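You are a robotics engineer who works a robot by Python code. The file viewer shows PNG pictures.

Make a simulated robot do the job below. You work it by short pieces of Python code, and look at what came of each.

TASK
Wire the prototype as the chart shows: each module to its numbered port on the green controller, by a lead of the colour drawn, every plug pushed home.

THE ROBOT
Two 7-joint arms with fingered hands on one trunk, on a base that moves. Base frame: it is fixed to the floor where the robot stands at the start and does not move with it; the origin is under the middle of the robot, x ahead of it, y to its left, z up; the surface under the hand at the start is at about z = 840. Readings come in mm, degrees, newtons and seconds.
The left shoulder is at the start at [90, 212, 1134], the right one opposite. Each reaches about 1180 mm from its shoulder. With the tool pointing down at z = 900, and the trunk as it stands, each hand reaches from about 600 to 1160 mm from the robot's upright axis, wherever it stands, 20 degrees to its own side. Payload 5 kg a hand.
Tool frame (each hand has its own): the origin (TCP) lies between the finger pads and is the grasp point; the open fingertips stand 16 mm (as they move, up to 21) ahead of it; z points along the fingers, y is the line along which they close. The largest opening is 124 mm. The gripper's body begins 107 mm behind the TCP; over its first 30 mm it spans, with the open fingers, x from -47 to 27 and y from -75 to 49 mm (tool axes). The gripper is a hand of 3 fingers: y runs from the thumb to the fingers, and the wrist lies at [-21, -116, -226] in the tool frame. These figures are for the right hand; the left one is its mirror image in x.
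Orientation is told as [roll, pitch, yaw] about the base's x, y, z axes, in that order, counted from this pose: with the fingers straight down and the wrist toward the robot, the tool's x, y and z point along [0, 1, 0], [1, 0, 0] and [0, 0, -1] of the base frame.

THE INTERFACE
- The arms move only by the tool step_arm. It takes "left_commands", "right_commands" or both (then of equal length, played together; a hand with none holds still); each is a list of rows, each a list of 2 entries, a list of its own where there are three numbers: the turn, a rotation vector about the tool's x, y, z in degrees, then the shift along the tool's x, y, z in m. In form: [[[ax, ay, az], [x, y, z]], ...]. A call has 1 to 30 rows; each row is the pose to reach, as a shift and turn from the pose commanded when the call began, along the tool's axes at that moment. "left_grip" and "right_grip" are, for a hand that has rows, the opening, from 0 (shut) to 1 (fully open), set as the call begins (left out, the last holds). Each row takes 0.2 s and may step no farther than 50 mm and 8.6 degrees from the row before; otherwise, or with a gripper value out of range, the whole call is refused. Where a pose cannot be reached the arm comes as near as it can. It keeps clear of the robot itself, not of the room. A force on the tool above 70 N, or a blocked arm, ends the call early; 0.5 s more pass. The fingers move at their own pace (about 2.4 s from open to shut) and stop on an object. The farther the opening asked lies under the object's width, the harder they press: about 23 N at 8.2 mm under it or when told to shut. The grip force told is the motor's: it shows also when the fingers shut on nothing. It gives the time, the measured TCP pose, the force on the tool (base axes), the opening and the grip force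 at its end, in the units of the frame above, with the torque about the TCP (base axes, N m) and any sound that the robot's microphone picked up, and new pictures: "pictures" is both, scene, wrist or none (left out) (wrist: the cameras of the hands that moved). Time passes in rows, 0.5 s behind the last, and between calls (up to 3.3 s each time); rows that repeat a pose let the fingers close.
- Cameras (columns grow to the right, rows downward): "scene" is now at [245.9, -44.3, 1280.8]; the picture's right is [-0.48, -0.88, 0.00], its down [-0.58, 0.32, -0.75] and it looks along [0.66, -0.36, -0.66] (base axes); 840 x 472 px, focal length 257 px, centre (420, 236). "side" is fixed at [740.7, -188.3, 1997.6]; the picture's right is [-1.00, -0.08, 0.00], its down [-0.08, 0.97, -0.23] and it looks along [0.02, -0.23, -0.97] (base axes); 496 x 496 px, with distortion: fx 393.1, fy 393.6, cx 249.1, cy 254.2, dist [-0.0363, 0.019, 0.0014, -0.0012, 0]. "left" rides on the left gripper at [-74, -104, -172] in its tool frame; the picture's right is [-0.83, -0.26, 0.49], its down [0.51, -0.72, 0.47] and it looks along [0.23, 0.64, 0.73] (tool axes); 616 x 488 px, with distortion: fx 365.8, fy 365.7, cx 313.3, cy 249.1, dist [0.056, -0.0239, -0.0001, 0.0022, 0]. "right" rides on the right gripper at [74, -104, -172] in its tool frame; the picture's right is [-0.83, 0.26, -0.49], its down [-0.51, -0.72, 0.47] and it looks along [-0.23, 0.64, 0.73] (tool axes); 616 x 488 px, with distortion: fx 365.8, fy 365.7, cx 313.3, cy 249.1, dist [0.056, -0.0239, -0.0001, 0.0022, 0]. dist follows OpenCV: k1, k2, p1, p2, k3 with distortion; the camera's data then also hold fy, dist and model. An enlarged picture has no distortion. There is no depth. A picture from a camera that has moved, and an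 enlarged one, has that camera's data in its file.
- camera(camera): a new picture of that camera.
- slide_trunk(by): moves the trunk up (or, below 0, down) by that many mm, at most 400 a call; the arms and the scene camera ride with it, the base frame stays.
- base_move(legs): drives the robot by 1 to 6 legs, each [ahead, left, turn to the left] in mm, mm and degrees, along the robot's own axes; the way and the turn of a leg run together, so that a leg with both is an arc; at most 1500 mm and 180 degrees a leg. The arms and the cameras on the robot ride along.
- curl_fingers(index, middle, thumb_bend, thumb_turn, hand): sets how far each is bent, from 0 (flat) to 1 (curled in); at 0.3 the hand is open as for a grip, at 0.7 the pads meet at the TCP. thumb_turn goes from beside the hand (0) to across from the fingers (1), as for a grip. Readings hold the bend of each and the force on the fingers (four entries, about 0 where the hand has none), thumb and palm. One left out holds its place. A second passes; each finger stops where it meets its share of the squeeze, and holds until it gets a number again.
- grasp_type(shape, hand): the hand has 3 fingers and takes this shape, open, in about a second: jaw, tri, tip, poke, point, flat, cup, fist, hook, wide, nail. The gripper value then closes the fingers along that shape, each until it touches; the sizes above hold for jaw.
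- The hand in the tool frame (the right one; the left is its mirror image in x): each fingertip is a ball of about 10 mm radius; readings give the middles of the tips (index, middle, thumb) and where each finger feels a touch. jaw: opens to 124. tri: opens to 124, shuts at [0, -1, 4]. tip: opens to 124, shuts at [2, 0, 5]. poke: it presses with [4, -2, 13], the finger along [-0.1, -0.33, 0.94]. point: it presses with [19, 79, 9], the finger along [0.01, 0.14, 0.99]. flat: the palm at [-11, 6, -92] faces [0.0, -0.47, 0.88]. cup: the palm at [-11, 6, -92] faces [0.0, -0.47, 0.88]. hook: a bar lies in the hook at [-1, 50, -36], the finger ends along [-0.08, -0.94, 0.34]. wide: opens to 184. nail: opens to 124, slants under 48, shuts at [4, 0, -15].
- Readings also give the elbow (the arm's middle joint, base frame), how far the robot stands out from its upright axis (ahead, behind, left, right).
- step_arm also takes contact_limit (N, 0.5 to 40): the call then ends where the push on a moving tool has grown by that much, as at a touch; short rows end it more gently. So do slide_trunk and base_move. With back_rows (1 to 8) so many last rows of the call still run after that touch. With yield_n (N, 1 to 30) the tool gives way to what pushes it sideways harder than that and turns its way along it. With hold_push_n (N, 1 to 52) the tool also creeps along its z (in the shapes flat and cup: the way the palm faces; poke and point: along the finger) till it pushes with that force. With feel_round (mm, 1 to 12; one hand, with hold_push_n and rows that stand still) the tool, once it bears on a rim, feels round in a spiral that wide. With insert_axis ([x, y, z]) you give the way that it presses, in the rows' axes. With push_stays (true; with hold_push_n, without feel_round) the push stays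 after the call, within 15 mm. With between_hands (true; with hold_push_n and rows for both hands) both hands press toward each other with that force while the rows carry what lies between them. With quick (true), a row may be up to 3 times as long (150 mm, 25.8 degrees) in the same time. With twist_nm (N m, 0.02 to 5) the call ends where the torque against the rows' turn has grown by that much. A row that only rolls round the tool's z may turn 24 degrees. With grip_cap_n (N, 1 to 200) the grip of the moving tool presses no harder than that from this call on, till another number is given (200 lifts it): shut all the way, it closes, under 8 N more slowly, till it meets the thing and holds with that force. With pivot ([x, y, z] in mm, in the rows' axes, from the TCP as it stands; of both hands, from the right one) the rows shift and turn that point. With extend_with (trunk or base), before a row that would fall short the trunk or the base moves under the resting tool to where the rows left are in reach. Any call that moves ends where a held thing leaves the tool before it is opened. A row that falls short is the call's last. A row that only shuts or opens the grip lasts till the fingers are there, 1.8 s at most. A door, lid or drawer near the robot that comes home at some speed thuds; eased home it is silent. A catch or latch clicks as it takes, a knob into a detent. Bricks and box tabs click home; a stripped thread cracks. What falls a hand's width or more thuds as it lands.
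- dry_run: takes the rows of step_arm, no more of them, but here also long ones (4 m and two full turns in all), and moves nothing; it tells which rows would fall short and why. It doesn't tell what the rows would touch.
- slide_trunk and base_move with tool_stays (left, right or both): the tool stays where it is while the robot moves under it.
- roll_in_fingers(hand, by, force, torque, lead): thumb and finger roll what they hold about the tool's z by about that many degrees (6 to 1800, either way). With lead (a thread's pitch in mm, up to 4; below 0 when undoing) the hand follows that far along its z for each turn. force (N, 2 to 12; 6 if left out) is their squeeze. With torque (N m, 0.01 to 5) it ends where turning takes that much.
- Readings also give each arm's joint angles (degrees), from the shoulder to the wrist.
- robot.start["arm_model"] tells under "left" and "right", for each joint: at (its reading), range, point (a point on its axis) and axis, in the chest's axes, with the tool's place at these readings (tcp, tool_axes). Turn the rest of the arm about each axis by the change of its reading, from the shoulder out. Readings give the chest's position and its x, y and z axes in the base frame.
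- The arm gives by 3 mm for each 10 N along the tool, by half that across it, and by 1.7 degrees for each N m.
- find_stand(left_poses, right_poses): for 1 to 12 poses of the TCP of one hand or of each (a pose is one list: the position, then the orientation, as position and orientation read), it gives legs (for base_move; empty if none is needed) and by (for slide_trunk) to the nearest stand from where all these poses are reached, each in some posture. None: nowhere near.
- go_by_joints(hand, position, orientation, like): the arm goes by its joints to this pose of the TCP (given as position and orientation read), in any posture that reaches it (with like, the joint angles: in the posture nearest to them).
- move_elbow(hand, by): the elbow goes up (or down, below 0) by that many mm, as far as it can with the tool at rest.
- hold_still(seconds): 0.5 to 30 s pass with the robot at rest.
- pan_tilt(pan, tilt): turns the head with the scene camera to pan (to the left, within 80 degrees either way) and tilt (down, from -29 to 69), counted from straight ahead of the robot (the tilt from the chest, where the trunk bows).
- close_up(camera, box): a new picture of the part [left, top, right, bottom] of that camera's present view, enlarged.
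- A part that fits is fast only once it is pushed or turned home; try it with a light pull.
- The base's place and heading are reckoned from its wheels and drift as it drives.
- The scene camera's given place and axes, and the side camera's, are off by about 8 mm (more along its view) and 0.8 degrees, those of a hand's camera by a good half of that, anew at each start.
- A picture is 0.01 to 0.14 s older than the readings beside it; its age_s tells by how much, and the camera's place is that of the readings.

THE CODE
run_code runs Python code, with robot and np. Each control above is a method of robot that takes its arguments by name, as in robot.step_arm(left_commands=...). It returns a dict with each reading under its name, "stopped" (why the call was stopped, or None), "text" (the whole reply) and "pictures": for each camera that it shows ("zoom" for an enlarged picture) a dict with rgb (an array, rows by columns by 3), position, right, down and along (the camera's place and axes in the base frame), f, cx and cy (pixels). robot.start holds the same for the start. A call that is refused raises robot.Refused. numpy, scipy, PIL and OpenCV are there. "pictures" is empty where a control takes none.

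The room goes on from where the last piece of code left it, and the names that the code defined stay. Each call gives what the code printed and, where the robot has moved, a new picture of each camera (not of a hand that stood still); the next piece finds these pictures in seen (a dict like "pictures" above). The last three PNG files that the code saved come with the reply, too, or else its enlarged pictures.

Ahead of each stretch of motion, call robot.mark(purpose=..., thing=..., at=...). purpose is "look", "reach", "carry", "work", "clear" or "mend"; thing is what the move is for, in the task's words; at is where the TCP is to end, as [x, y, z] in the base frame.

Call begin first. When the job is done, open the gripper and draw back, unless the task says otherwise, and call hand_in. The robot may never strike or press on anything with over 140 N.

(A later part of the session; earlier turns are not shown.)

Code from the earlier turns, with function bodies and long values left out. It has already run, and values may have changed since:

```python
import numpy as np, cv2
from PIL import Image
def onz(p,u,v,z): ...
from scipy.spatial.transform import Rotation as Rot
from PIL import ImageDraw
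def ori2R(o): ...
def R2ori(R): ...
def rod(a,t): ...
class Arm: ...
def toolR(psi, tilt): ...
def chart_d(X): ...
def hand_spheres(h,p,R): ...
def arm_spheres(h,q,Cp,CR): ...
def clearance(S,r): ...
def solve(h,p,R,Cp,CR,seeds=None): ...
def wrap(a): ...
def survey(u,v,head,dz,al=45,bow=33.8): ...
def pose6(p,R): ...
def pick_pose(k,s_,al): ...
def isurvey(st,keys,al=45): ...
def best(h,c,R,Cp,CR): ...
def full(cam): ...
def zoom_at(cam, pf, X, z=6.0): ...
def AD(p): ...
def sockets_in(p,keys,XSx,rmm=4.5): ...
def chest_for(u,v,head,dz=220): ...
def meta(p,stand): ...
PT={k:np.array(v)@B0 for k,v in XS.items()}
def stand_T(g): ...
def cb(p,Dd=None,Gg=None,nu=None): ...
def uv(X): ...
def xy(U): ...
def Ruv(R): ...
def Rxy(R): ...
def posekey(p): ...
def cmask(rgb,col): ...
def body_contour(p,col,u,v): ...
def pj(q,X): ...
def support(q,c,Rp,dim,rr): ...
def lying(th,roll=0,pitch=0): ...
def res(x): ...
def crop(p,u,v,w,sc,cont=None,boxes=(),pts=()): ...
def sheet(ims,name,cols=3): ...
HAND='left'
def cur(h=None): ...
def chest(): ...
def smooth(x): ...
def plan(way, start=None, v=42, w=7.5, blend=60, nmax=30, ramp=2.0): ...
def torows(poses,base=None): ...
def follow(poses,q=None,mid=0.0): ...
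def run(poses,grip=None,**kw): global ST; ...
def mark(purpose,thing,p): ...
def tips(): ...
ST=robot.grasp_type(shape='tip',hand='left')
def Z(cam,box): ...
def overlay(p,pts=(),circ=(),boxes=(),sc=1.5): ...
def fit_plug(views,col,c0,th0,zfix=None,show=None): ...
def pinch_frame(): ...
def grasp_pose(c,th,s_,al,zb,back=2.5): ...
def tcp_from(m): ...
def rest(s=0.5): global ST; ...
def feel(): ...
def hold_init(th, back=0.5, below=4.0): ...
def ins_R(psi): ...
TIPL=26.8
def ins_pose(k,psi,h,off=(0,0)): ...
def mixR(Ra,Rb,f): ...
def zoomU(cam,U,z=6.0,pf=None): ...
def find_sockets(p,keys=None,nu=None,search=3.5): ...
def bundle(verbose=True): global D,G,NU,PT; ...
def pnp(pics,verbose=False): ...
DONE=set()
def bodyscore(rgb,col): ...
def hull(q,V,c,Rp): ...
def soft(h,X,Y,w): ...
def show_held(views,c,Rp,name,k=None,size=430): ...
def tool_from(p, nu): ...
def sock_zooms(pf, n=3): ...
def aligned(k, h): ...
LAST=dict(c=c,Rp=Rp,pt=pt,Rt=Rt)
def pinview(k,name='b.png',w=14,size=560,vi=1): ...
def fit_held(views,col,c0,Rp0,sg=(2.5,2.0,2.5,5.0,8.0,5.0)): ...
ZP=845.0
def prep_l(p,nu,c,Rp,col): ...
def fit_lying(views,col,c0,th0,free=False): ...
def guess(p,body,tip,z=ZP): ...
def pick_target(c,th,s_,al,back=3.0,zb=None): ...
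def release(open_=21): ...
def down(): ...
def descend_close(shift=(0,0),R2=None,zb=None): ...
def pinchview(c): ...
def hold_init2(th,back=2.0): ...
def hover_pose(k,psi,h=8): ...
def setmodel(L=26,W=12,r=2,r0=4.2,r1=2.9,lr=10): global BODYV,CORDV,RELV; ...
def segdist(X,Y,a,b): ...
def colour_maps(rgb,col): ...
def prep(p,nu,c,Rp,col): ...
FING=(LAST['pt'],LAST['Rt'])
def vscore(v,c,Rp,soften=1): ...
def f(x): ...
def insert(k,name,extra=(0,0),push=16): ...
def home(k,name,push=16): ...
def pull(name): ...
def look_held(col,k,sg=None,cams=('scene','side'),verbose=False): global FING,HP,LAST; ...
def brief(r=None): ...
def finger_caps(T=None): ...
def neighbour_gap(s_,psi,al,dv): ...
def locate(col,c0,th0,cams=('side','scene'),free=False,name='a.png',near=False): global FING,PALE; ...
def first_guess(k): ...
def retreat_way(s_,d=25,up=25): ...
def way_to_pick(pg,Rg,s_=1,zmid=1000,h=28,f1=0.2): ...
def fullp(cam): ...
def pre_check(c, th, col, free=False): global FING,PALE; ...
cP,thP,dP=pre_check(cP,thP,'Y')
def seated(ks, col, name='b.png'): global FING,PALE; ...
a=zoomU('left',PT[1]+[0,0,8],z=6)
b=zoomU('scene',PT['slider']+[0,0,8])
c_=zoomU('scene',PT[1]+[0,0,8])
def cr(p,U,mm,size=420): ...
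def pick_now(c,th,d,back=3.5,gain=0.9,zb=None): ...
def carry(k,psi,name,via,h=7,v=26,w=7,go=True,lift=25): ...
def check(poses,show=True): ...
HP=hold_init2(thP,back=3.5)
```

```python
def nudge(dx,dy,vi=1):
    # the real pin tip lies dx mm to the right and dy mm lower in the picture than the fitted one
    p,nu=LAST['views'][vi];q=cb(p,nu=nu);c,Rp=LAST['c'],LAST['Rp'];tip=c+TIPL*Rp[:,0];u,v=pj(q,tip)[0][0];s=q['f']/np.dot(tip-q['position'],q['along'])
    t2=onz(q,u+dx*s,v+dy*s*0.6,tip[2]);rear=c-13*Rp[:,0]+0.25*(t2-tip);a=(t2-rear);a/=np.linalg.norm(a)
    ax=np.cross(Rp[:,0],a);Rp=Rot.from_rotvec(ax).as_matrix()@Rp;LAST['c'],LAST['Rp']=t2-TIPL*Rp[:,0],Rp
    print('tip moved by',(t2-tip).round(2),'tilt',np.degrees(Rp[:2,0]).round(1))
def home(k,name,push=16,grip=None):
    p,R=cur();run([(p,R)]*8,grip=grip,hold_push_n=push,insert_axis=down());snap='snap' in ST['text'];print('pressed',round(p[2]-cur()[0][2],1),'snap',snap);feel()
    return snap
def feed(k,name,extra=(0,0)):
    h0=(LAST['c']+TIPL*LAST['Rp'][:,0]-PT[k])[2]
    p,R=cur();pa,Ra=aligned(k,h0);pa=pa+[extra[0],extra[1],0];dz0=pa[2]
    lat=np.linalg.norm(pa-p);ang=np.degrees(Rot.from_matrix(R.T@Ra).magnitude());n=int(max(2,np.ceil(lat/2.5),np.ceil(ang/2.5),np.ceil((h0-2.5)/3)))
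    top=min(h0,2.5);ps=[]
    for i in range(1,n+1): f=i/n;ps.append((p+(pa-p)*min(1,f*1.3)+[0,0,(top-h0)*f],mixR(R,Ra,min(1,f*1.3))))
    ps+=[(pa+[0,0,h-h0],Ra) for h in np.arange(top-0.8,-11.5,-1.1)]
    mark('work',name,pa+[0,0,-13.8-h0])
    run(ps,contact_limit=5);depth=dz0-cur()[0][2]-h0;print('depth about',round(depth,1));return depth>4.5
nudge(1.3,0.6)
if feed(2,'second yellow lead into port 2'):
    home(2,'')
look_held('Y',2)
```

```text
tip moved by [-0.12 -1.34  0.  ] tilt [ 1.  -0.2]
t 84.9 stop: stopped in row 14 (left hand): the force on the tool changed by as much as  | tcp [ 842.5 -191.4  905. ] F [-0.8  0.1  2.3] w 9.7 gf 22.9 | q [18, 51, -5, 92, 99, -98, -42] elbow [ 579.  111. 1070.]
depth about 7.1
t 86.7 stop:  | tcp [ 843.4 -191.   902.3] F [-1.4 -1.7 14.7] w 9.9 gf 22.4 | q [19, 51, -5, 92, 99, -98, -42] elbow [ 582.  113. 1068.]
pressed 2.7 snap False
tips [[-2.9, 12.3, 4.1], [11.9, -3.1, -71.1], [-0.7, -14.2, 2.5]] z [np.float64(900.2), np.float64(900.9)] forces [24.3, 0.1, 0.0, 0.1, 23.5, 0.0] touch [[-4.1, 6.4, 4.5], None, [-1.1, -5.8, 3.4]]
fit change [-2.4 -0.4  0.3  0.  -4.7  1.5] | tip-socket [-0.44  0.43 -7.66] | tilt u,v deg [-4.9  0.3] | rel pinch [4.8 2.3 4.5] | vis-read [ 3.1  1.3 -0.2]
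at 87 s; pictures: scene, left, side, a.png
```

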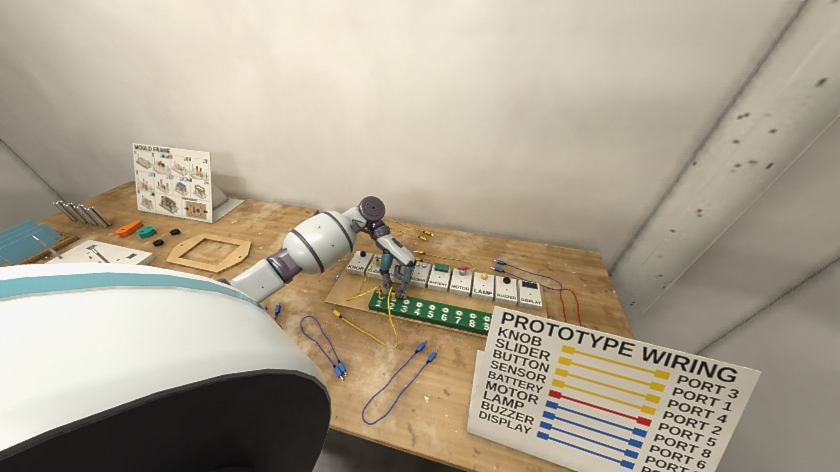

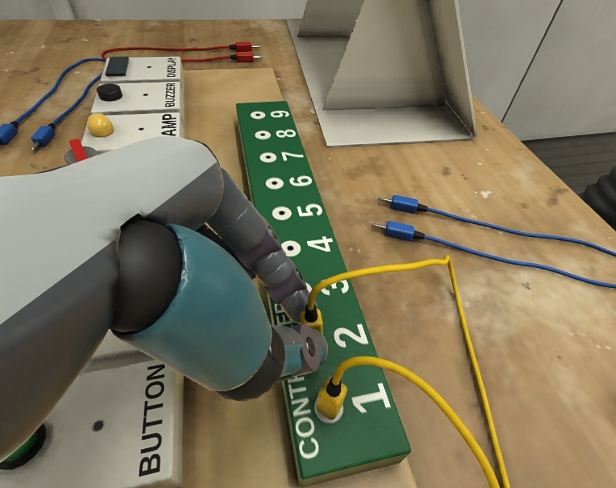

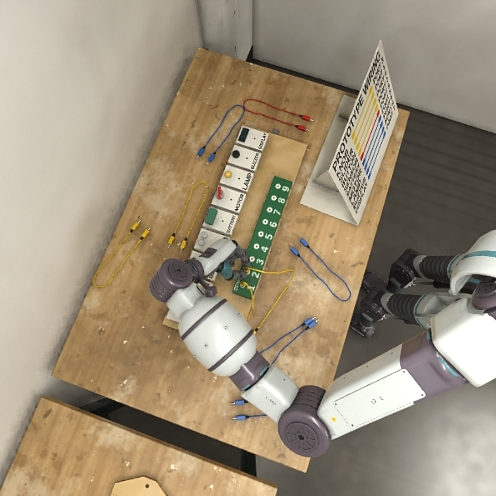

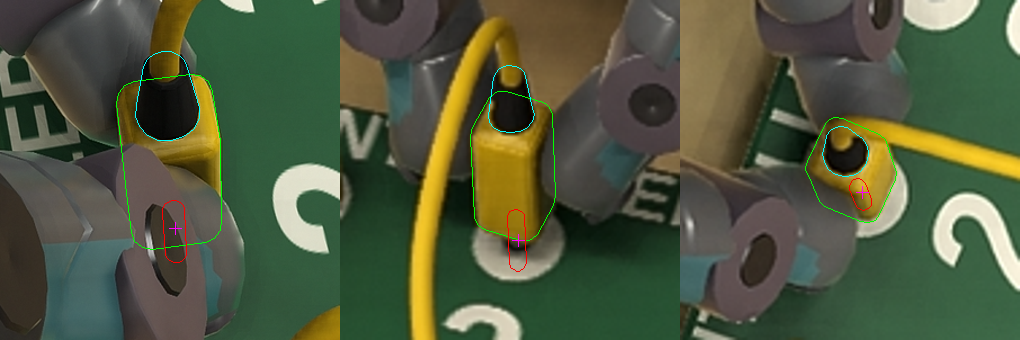

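```python
p,R=cur();o=np.array([-2.8,-0.2,0])
mark('work','second yellow lead into port 2',p+o-[0,0,6])
run([(p+o*0.5,R)]+[(p+o,R)]*8,hold_push_n=18,insert_axis=down());print('pressed',round(p[2]-cur()[0][2],1));feel()
look_held('Y',2)
```

```text
t 88.7 stop:  | tcp [ 842.4 -192.4  896.1] F [-0.3 -0.2 17.1] w 10.0 gf 23.0 | q [18, 51, -5, 92, 99, -98, -43] elbow [ 581.  112. 1064.]
    heard: snap
pressed 6.2
tips [[-3.8, 11.9, 4.5], [11.9, -3.1, -71.1], [-0.7, -14.2, 2.5]] z [np.float64(894.2), np.float64(894.7)] forces [24.4, 0.0, 0.0, 0.0, 23.6, 0.1] touch [[-2.8, 4.4, 4.6], None, [-1.0, -6.2, 3.1]]
fit change [-0.1 -0.1 -0.1  0.8  3.1  0.4] | tip-socket [ -0.39   0.05 -13.23] | tilt u,v deg [-1.8 -0.3] | rel pinch [4.6 2.4 4. ] | vis-read [2.5 2.5 0.4]
at 89 s; pictures: scene, left, side, a.png
```

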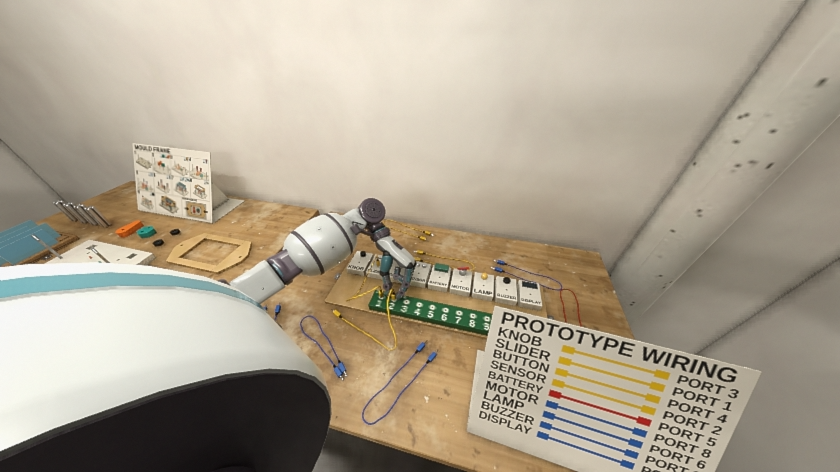

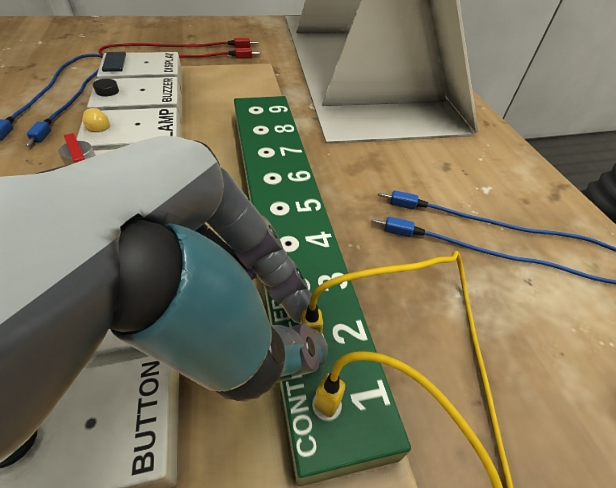

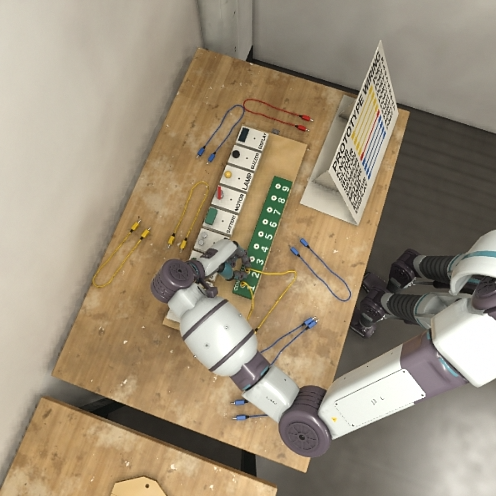

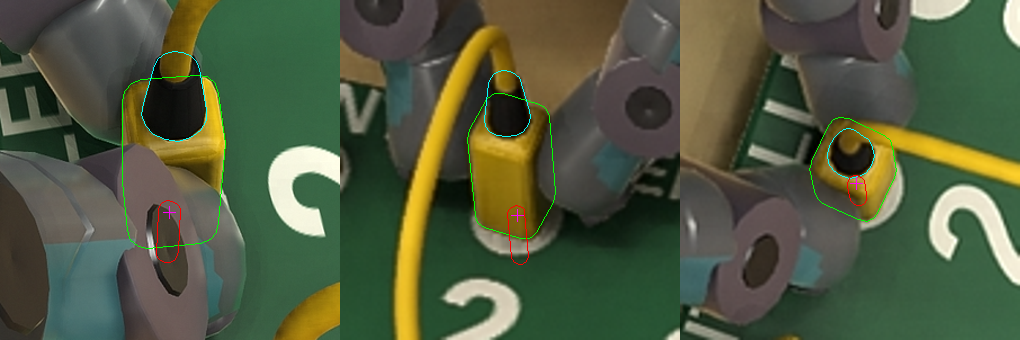

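```python
def pull(name,d=2.2):
    p,R=cur();mark('work','light pull on '+name,p+[0,0,2])
    run([(p+[0,0,d*f],R) for f in(0.4,0.8,1,1,1)]);print('rose',round(cur()[0][2]-p[2],1))
pull('the plug in port 2');look_held('Y',2)
Image.open('a.png').save('b.png')
def survey_map(name='map.png',u0=500,u1=1280,v0=-800,v1=260,sc=0.9,cams=('side',),z=ZP):
    pics=[]
    if 'side' in cams:
        pics+=[cb(Z('side',b)) for b in([130,70,330,270],[60,170,260,370],[170,250,370,450],[200,160,400,360])]
    H=int((u1-u0)*sc);W=int((v1-v0)*sc);U,V=np.meshgrid(u1-np.arange(H)/sc,v1-np.arange(W)/sc,indexing='ij');X=np.stack([U,V,np.full_like(U,z)],-1).reshape(-1,3);out=np.zeros((H,W,3),np.uint8)
    for q in pics:
        M=pj(q,X)[0].reshape(H,W,2).astype(np.float32);im=cv2.remap(q['rgb'],M[...,0],M[...,1],cv2.INTER_CUBIC);ok=(M[...,0]>1)&(M[...,1]>1)&(M[...,0]<q['rgb'].shape[1]-2)&(M[...,1]<q['rgb'].shape[0]-2);out[ok]=im[ok]
    im=Image.fromarray(out);d=ImageDraw.Draw(im)
    for u in range(int(np.ceil(u0/100))*100,int(u1)+1,100):
        d.text((2,(u1-u)*sc-5),str(u),fill=(255,0,0))
        for v in range(int(np.ceil(v0/100))*100,int(v1)+1,100):
            x,y=(v1-v)*sc,(u1-u)*sc;d.line([(x-3,y),(x+3,y)],fill=(255,0,255));d.line([(x,y-3),(x,y+3)],fill=(255,0,255))
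    for v in range(int(np.ceil(v0/100))*100,int(v1)+1,100): d.text(((v1-v)*sc-10,2),str(v),fill=(255,0,0))
    im.save(name)
SZ=Z('scene',[290,295,430,374]);Image.fromarray(SZ['rgb']).save('a.png')
```

```text
t 89.8 stop:  | tcp [ 841.9 -192.3  896.3] F [ 2.  -0.7 14.1] w 9.9 gf 23.0 | q [18, 51, -5, 92, 99, -98, -42] elbow [ 579.  114. 1066.]
rose 0.2
fit change [ 0.4  0.  -0.3  0.2  1.1 -0.3] | tip-socket [ -0.16   0.22 -13.32] | tilt u,v deg [-0.5 -0.1] | rel pinch [4.5 2.6 4. ] | vis-read [2.4 2.6 0.5]
at 90 s; pictures: scene, side, b.png, a.png
```

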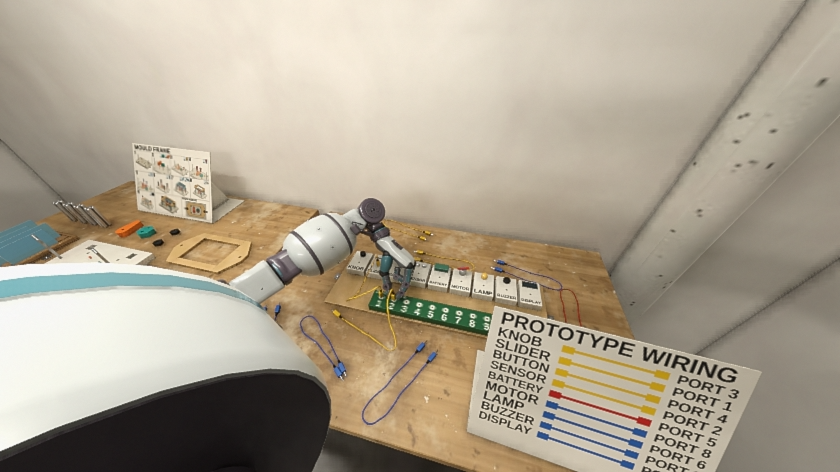

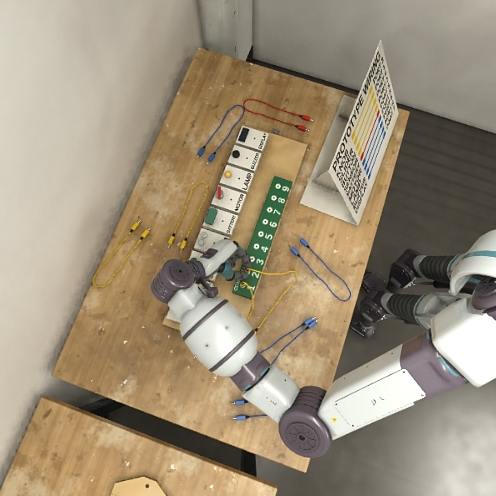

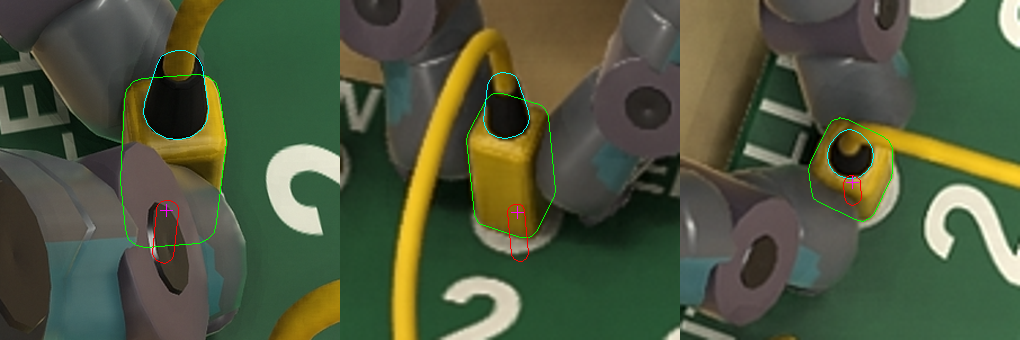

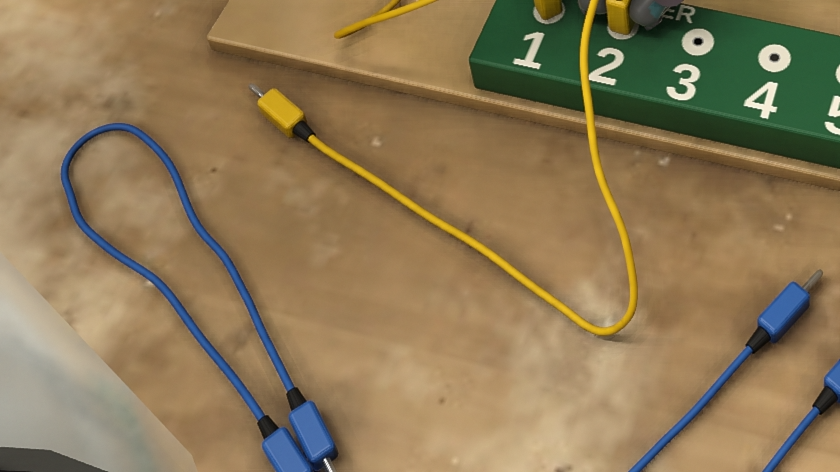

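```python
def pull(name):
    p,R=cur();mark('work','light pull on '+name,p+[0,0,2])
    run([(p,R)]*5,hold_push_n=1.0,insert_axis=(-np.array(down())).tolist());print('rose',round(cur()[0][2]-p[2],1))
pull('the plug in port 2');look_held('Y',2)
Image.open('a.png').save('b.png')
cP,thP=locate('Y',*guess(SZ,(281,111),(251,87)),cams=('scene',))
```

```text
t 91.1 stop:  | tcp [ 840.2 -191.   899.5] F [ 0.1 -0.2 -4.2] w 9.6 gf 23.2 | q [18, 51, -4, 92, 99, -98, -42] elbow [ 578.  111. 1066.]
rose 3.2
fit change [ 1.8 -0.4 -1.1  4.6  1.2  1.1] | tip-socket [  0.09   0.49 -12.56] | tilt u,v deg [ 0.4 -1.4] | rel pinch [5.4 2.3 4.4] | vis-read [ 2.8  1.9 -0.2]
plug at [764.4 -28.9 845.1] th 66.5 change [-0.6 -0.9  0.1 -0.7  1.5 -1.6]
at 91 s; pictures: scene, side, b.png, a.png
```

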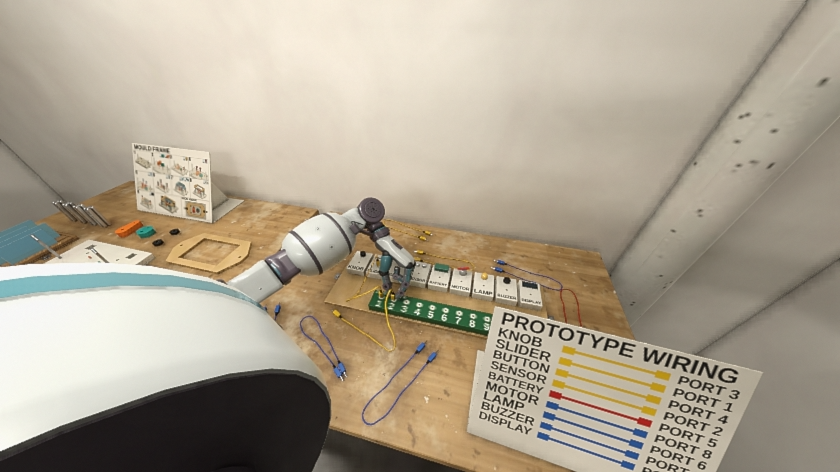

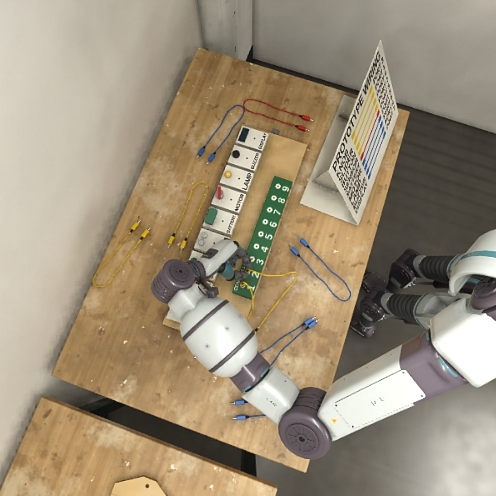

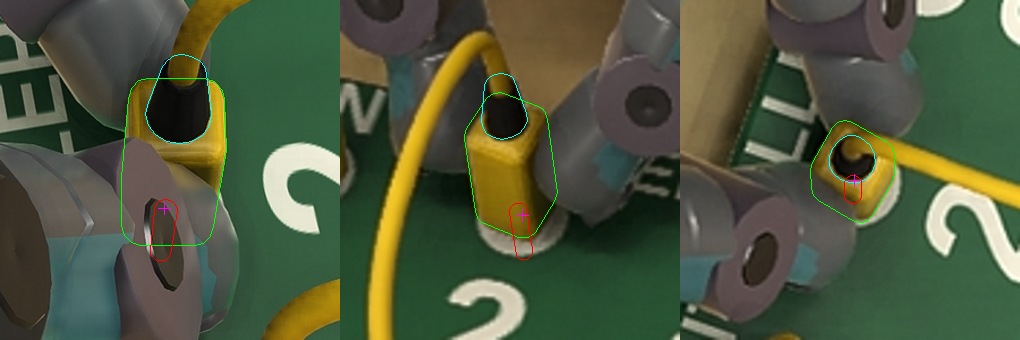

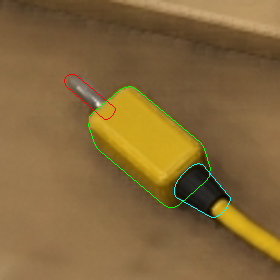

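```python
DONE.add(2)
def letgo(name,open_=21,shift=0.0):
    p,R=cur();mark('work','seat '+name,p-[0,0,1.5])
    run([(p,R)]*3,hold_push_n=8,insert_axis=down())
    p,R=cur();mark('clear',name,p+[0,0,40])
    run([(p+[0,0,1.5]+shift*R[:,1],R),(p+[0,0,3]+shift*R[:,1],R)],grip=open_/124)
def way_to_pick(pg,Rg,s_=1,zmid=1010,h=28,f1=0.15,d=25,up=30):
    p,R=cur();w0=retreat_way(s_,d,up)
    a=w0[0]+(pg-w0[0])*0.2;a[2]=zmid;b=pg+(w0[0]-pg)*0.08;b[2]=pg[2]+115
    return [w0,(a,mixR(R,Rg,f1)),(b,mixR(R,Rg,0.95)),(pg+[0,0,h+25],Rg),(pg+[0,0,h],Rg)]
def reach(pg,Rg,name,way=None,go=True,open_=21,**kw):
    ps=plan(way or way_to_pick(pg,Rg,**kw),v=32,w=7.5,blend=50,ramp=3);r=check(ps)
    if go and 'every row is in reach' in r['text']:
        mark('reach',name,pg);run(ps,grip=open_/124 if open_ and abs(ST['left_gripper_width']-open_)>3.2 else None);return True
    return False
pg,Rg=pick_target(cP,thP,1,57,back=3.0);pg=pg+2.0*lying(thP)[:,1]
letgo('the plug in port 2',17)
if reach(pg,Rg,'second yellow lead, second plug'):
    cP,thP,dP=pre_check(cP,thP,'Y');seated([2],'Y')
```

```text
t 92.0 stop:  | tcp [ 840.  -190.9  896.7] F [ 1.  -0.5  9.5] w 9.7 gf 23.1 | q [18, 51, -5, 92, 99, -98, -42] elbow [ 580.  113. 1065.]
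t 92.9 stop:  | tcp [ 840.3 -191.1  896.5] F [-0.2  0.3  0.4] w 13.8 gf 0.2 | q [18, 51, -5, 92, 99, -98, -42] elbow [ 579.  113. 1064.]
21 rows; model ok False margin 0 arm clr(chart,table,wall) [245. 104. 245.] hand clr [245.  12. 245.] end q [-31.  27.   8. 136. -38. -65.  11.] elbow [ 214.  113. 1028.]
dry: left hand would fall short: row 14, 15, 16, 17, 18, 19, 20, 21 (row 14: joint 4 at its end (1 is at the shoulder); short by 11.0 mm and 8.0 degrees; another posture of the arm reaches the last pose; with extend_with the robot looks for a place from which the rows are in reach)
at 93 s; pictures: scene, left, side
```

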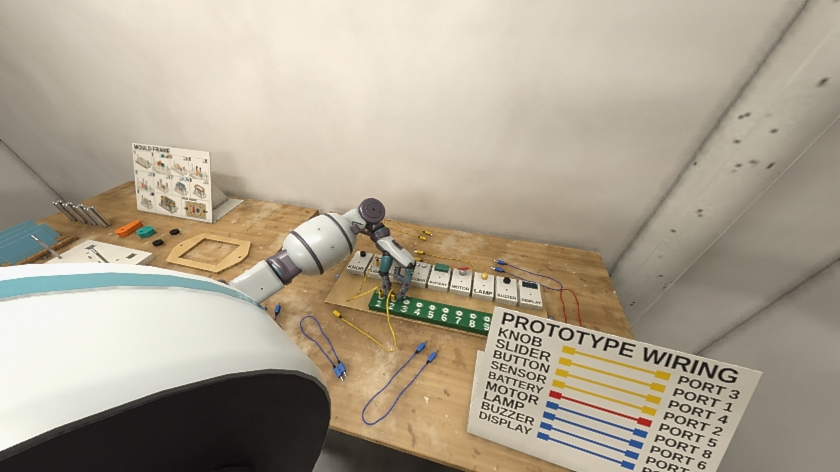

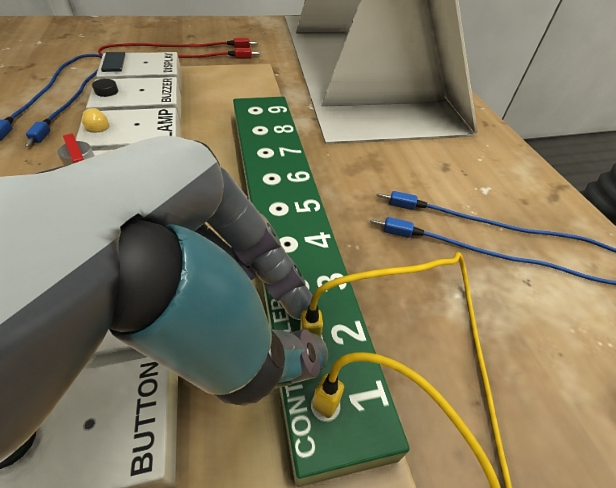

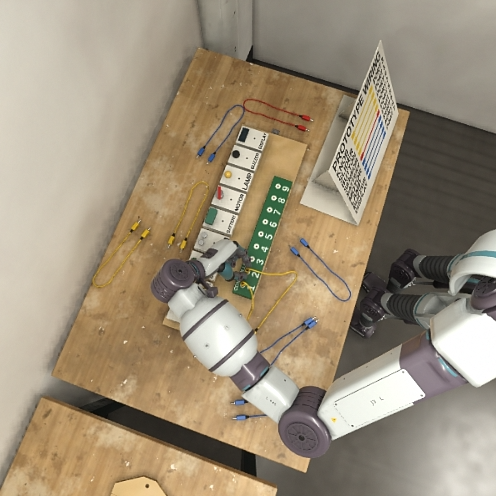

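```python
p,R=cur()
pg,Rg=pick_target(cP,thP,1,55,back=3.0);pg=pg+2.0*lying(thP)[:,1]
way=[retreat_way(1,25,30),(np.array([850,-110,1000.]),mixR(R,Rg,0.25)),(pg+[30,35,95],mixR(R,Rg,0.75)),(pg+[4,6,48],Rg),(pg+[0,0,25],Rg)]
if reach(pg,Rg,'second yellow lead, second plug',way=way):
    cP,thP,dP=pre_check(cP,thP,'Y');seated([2],'Y')
```

```text
20 rows; model ok True margin 3 arm clr(chart,table,wall) [249.  96. 244.] hand clr [249.  10. 244.] end q [-27.   9.  17. 137. -32. -53.  -8.] elbow [152. -13. 972.]
dry: every row is in reach
t 97.5 stop:  | tcp [756.5 -34.4 879. ] F [-0.3 -0.3  0.9] w 23.1 gf 0.0 | q [-29, 13, 15, 136, -34, -56, -3] elbow [161.  19. 986.]
plug moved [ 1.  -0.5  0. ] -0.9 | pinch from plug centre (along, across, up) [-5.4  2.8 29.7] | view shift [0.5 0.4 0.5] | by reading [-3.6  4.2 30.3]
2 gap under the body 0.8 tilt [ 0.3 -0.1] score 338
at 98 s; pictures: scene, left, side, a.png, b.png
```

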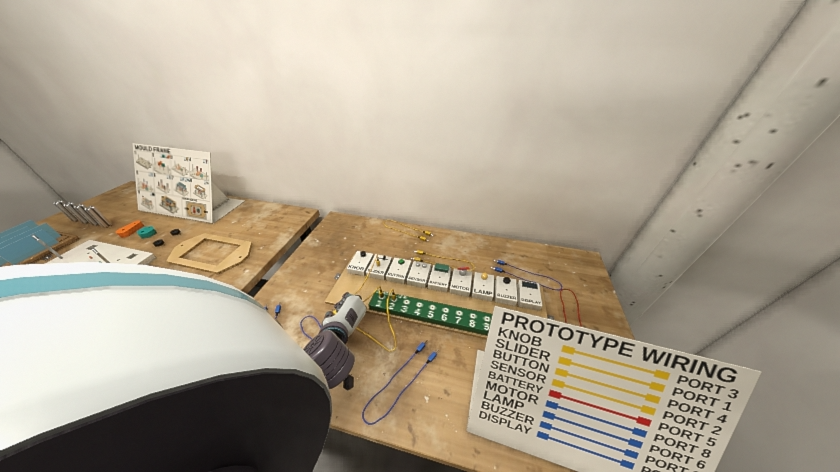

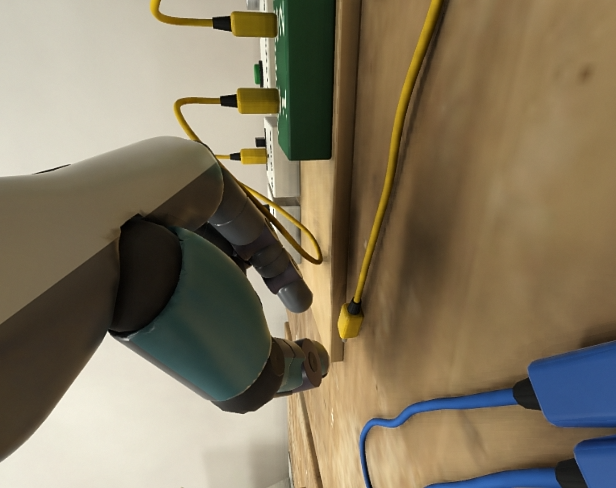

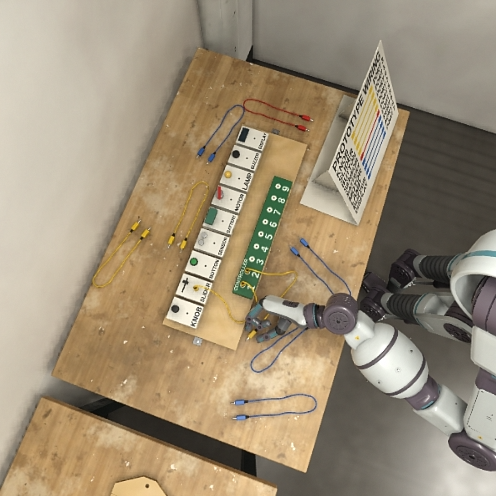

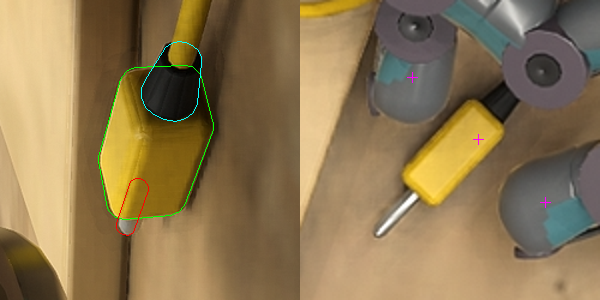

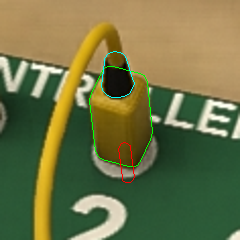

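```python
ims=[cr(zoomU('left',PT[k]+[0,0,8],z=6),PT[k]+[0,0,6],16,330) for k in('slider',1,2)];sheet(ims,'b.png')
ok=pick_now(cP,thP,dP+[1.2,-1.8,0],back=3.0)
```

```text
t 100.4 stop: stopped in row 12 (left hand): the force on the tool changed by as much as  | tcp [757.3 -34.8 854.9] F [-0.1  0.2  2. ] w 21.5 gf 0.1 | q [-28, 12, 14, 134, -36, -53, -2] elbow [160.  11. 983.]
tips [[-1.4, 19.8, 4.3], [12.7, -4.7, -57.1], [0.8, -20.6, 4.0]] z [np.float64(852.9), np.float64(851.6)] forces [0.0, 0.1, 0.1, 0.0, 2.2, 0.0] touch [None, None, [-3.0, -25.4, 17.2]]
t 103.2 stop:  | tcp [759.1 -33.  855.5] F [-0.5  0.2  0.3] w 3.3 gf 10.0 | q [-28, 12, 15, 134, -35, -53, -2] elbow [161.  12. 980.]
tips [[-3.3, 12.8, 5.8], [12.8, -3.0, -71.7], [3.9, -13.1, 3.5]] z [np.float64(850.5), np.float64(855.6)] forces [12.6, 0.1, 0.0, 0.1, 12.6, 0.0] touch [[-1.1, 7.0, 4.7], None, [1.9, -5.5, 3.7]]
held False
at 103 s; pictures: scene, left, side, b.png, a.png
```

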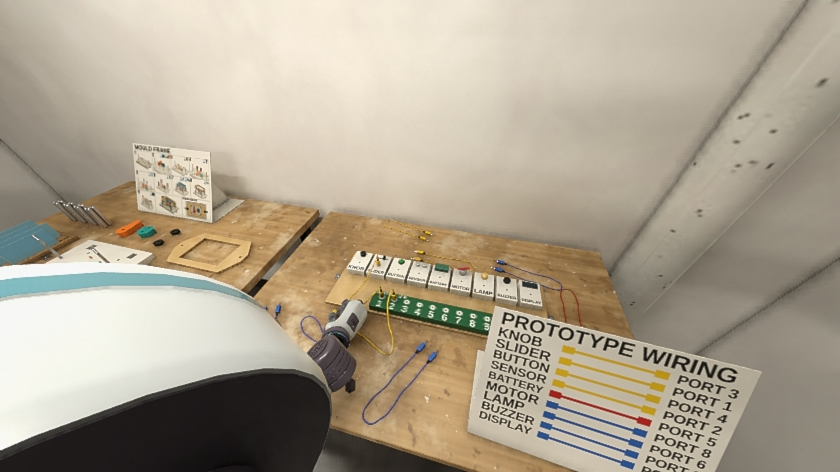

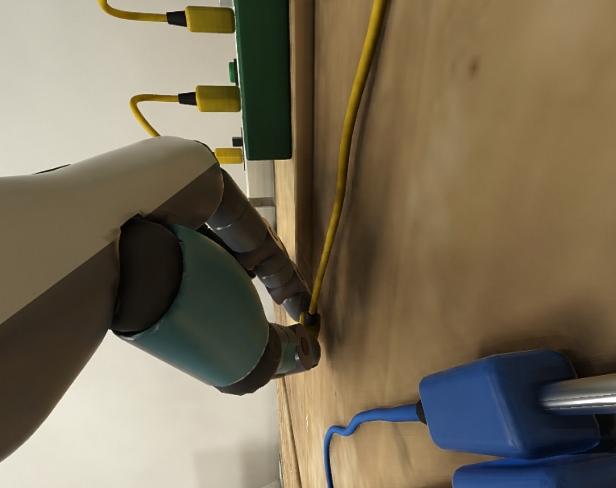

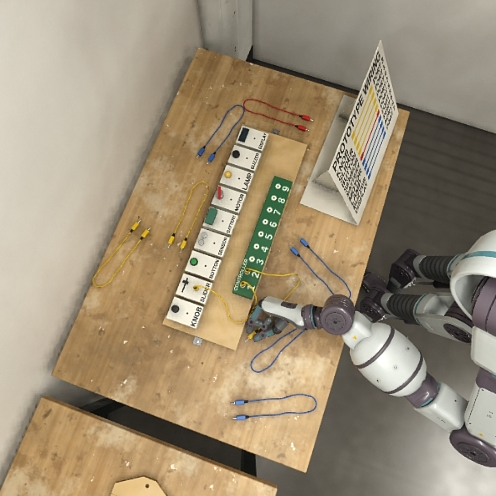

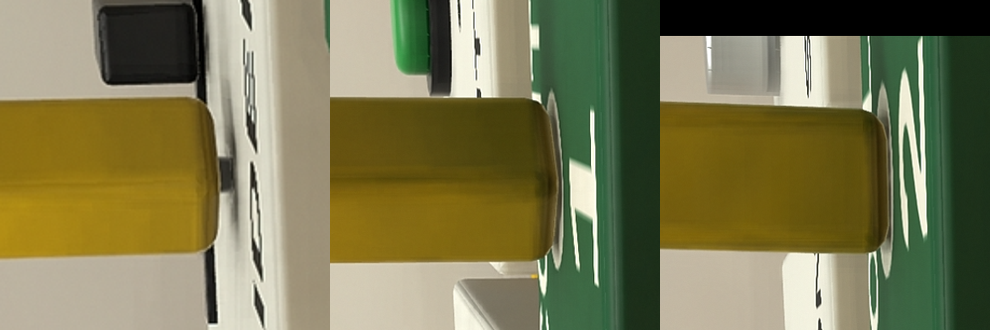

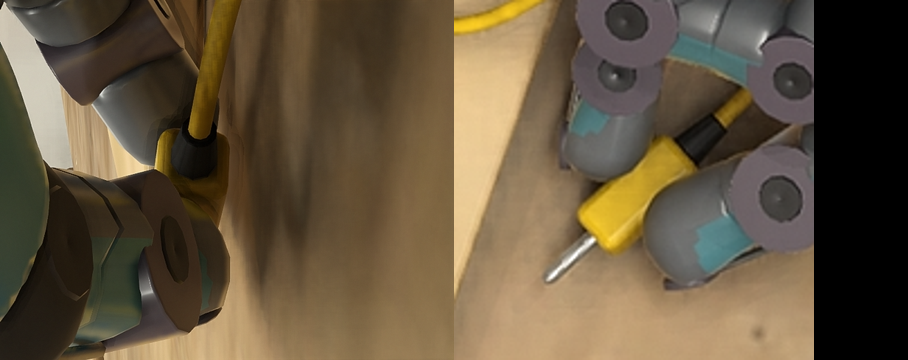

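```python
def inhand(col,th,back=2.0,cams=('side',)):
    global HP,FING,LAST
    HP=hold_init2(th,back);hz=Z('left',[245,265,395,384]);pt,Rt=tool_from(hz,np.zeros(6));FING=(pt,Rt);c0=pt+Rt@HP[0]
    views=[(hz,np.zeros(6))]+[(zoomU(cam,c0),np.zeros(6)) for cam in cams]
    c,Rp,x,V=fit_held(views,col,c0,Rt@HP[1]);HP=(Rt.T@(c-pt),Rt.T@Rp);T=tips()+[0,2.3,0]
    print('change',x.round(1),'centre',c.round(1),'index',(HP[1].T@(T[0]-HP[0])).round(1),'thumb',(HP[1].T@(T[2]-HP[0])).round(1),'roll',np.degrees(Rp[2,1]).round(1),'pitch',np.degrees(Rp[2,0]).round(1))
    show_held(views,c,Rp,'a.png',size=400)
inhand('Y',thP)
rest();feel()
```

```text
change [ 1.6  0.8  0.3  1.3 -0.5  4.1] centre [764.3 -26.8 848.7] index [-2.5 12.5 -5.2] thumb [ -4.5 -14.4  -4.6] roll -11.9 pitch -1.9
t 103.8 stop:  | tcp [759.3 -33.1 855.7] F [-0.3 -0.4  0.5] w 3.2 gf 10.1 | q [-28, 12, 15, 134, -35, -53, -2] elbow [161.  12. 980.]
tips [[-3.3, 12.8, 5.8], [13.0, -1.9, -71.1], [2.6, -12.8, 3.6]] z [np.float64(850.7), np.float64(854.7)] forces [10.9, 0.0, 0.0, 0.1, 10.9, 0.1] touch [[-1.2, 5.4, 5.3], None, [1.4, -4.8, 3.9]]
at 104 s; pictures: scene, side, a.png
```

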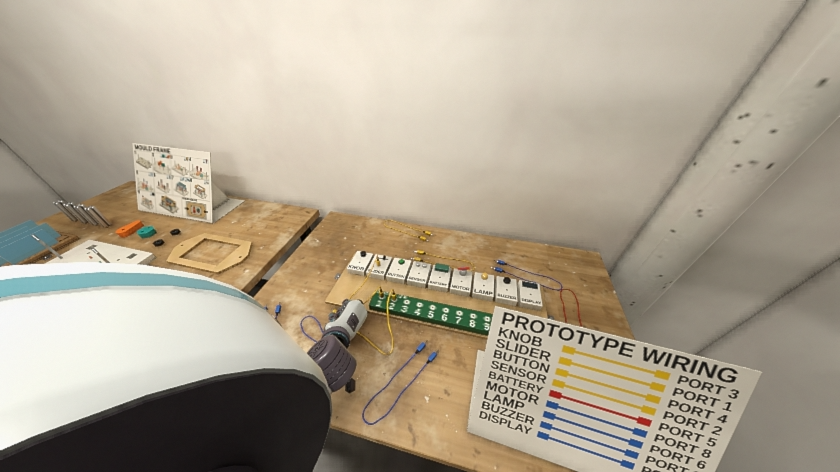

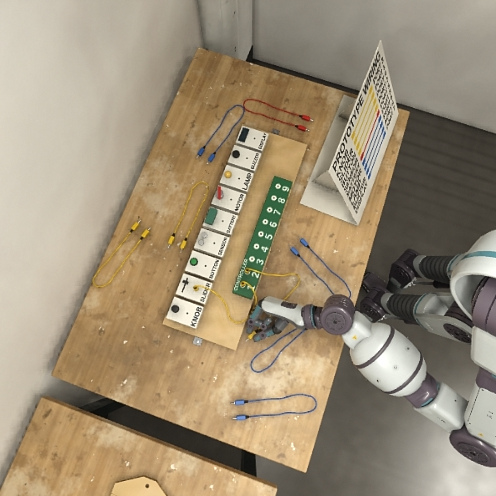

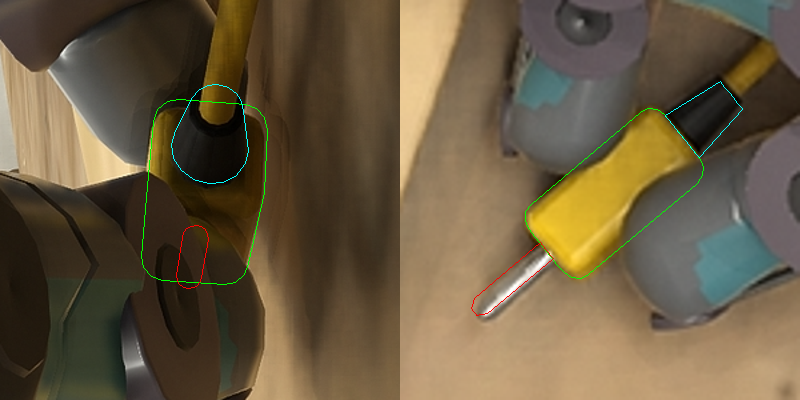

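```python
if carry('sensor',-60,'second yellow lead to the sensor',[((800,0,935),0.3),((890,-90,1010),0.75),((950,-215,985),0.97)],h=10):
    look_held('Y','sensor');pinview('sensor',size=300)
```

```text
22 rows; model ok True margin 5 arm clr(chart,table,wall) [248.  82. 242.] hand clr [248. -17. 234.] end q [ 20.  43.   6.  93.  78. -84.  -5.] elbow [ 579.   67. 1026.]
dry: every row is in reach
t 108.5 stop:  | tcp [ 955.8 -235.3  920.8] F [-1.1 -0.2 -0.9] w 3.3 gf 10.8 | q [20, 43, 6, 93, 78, -84, -4] elbow [ 576.   68. 1024.]
tips [[-1.9, 12.3, 5.7], [12.2, -3.2, -71.1], [1.9, -13.7, 4.2]] z [np.float64(915.3), np.float64(918.3)] forces [11.9, 0.1, 0.0, 0.0, 11.9, 0.1] touch [[-2.4, 6.2, 4.8], None, [0.5, -6.3, 3.9]]
fit change [ 0.6 -1.1  0.3 -6.2  1.8 -9.4] | tip-socket [-5.08  3.01  9.02] | tilt u,v deg [-3.4  8.7] | rel pinch [3.9 2.6 4.4] | vis-read [2.3 0.3 0.1]
px per mm 10.79389403904174
at 109 s; pictures: scene, left, side, a.png, b.png
```

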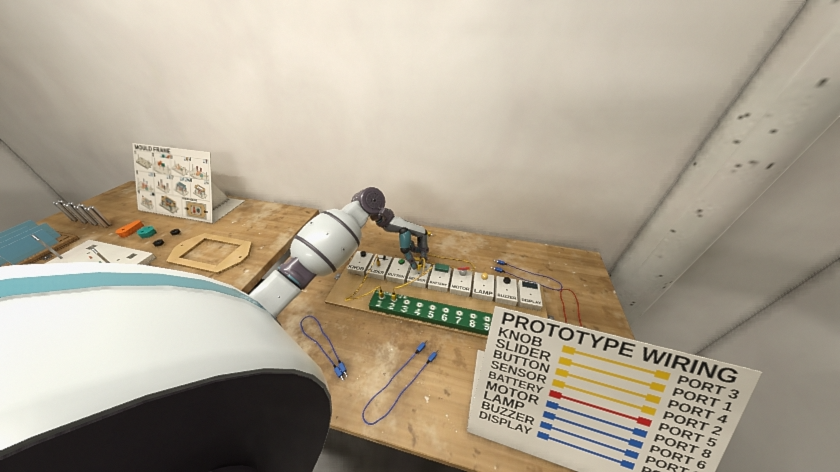

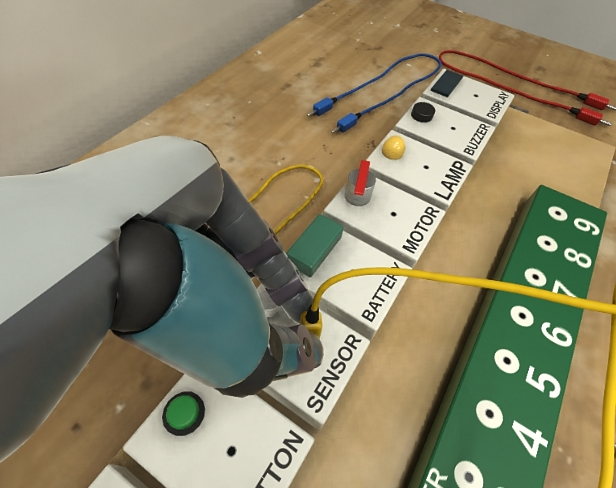

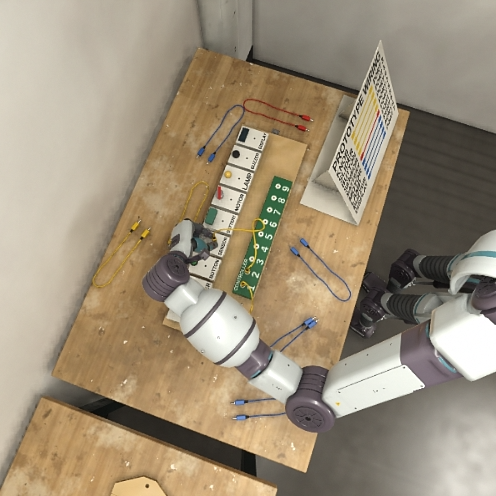

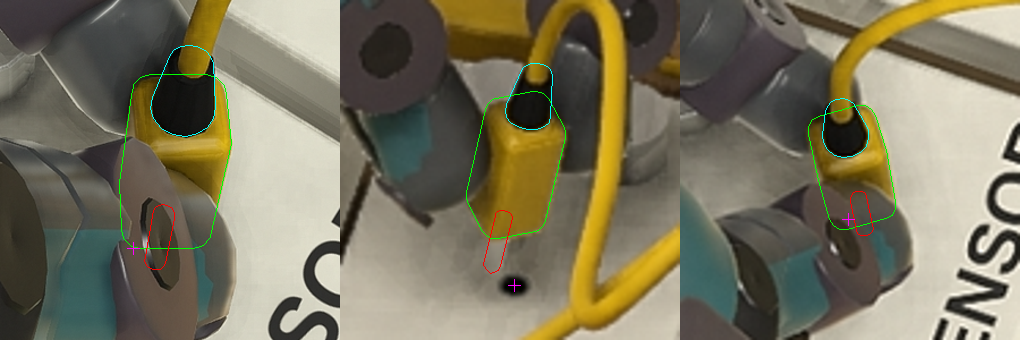

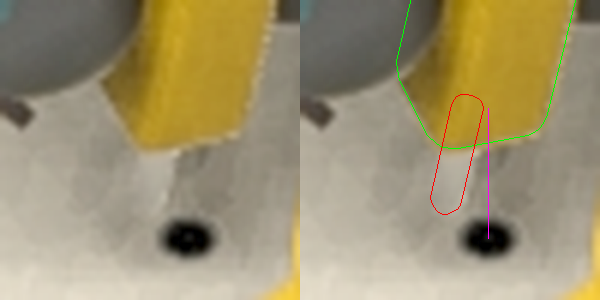

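```python
def settle(k,col,name,h=3.5):
    pa,Ra=aligned(k,h);mark('carry',name,pa)
    run(plan([(pa,Ra)],v=4,w=3.5));look_held(col,k);pinview(k,size=300)
settle('sensor','Y','second yellow lead to the sensor')
```

```text
t 109.9 stop:  | tcp [ 961.1 -234.1  916.5] F [ 0.9  0.2 -0.1] w 3.3 gf 10.1 | q [17, 40, 11, 91, 84, -81, -12] elbow [ 559.   59. 1006.]
fit change [-0.2 -0.5 -0.  -3.1  0.1 -1.2] | tip-socket [1.03 0.78 4.  ] | tilt u,v deg [-0.9  1.2] | rel pinch [3.6 1.9 4.5] | vis-read [ 1.7  1.2 -1.1]
px per mm 11.150117896340088
at 110 s; pictures: scene, left, side, a.png, b.png
```

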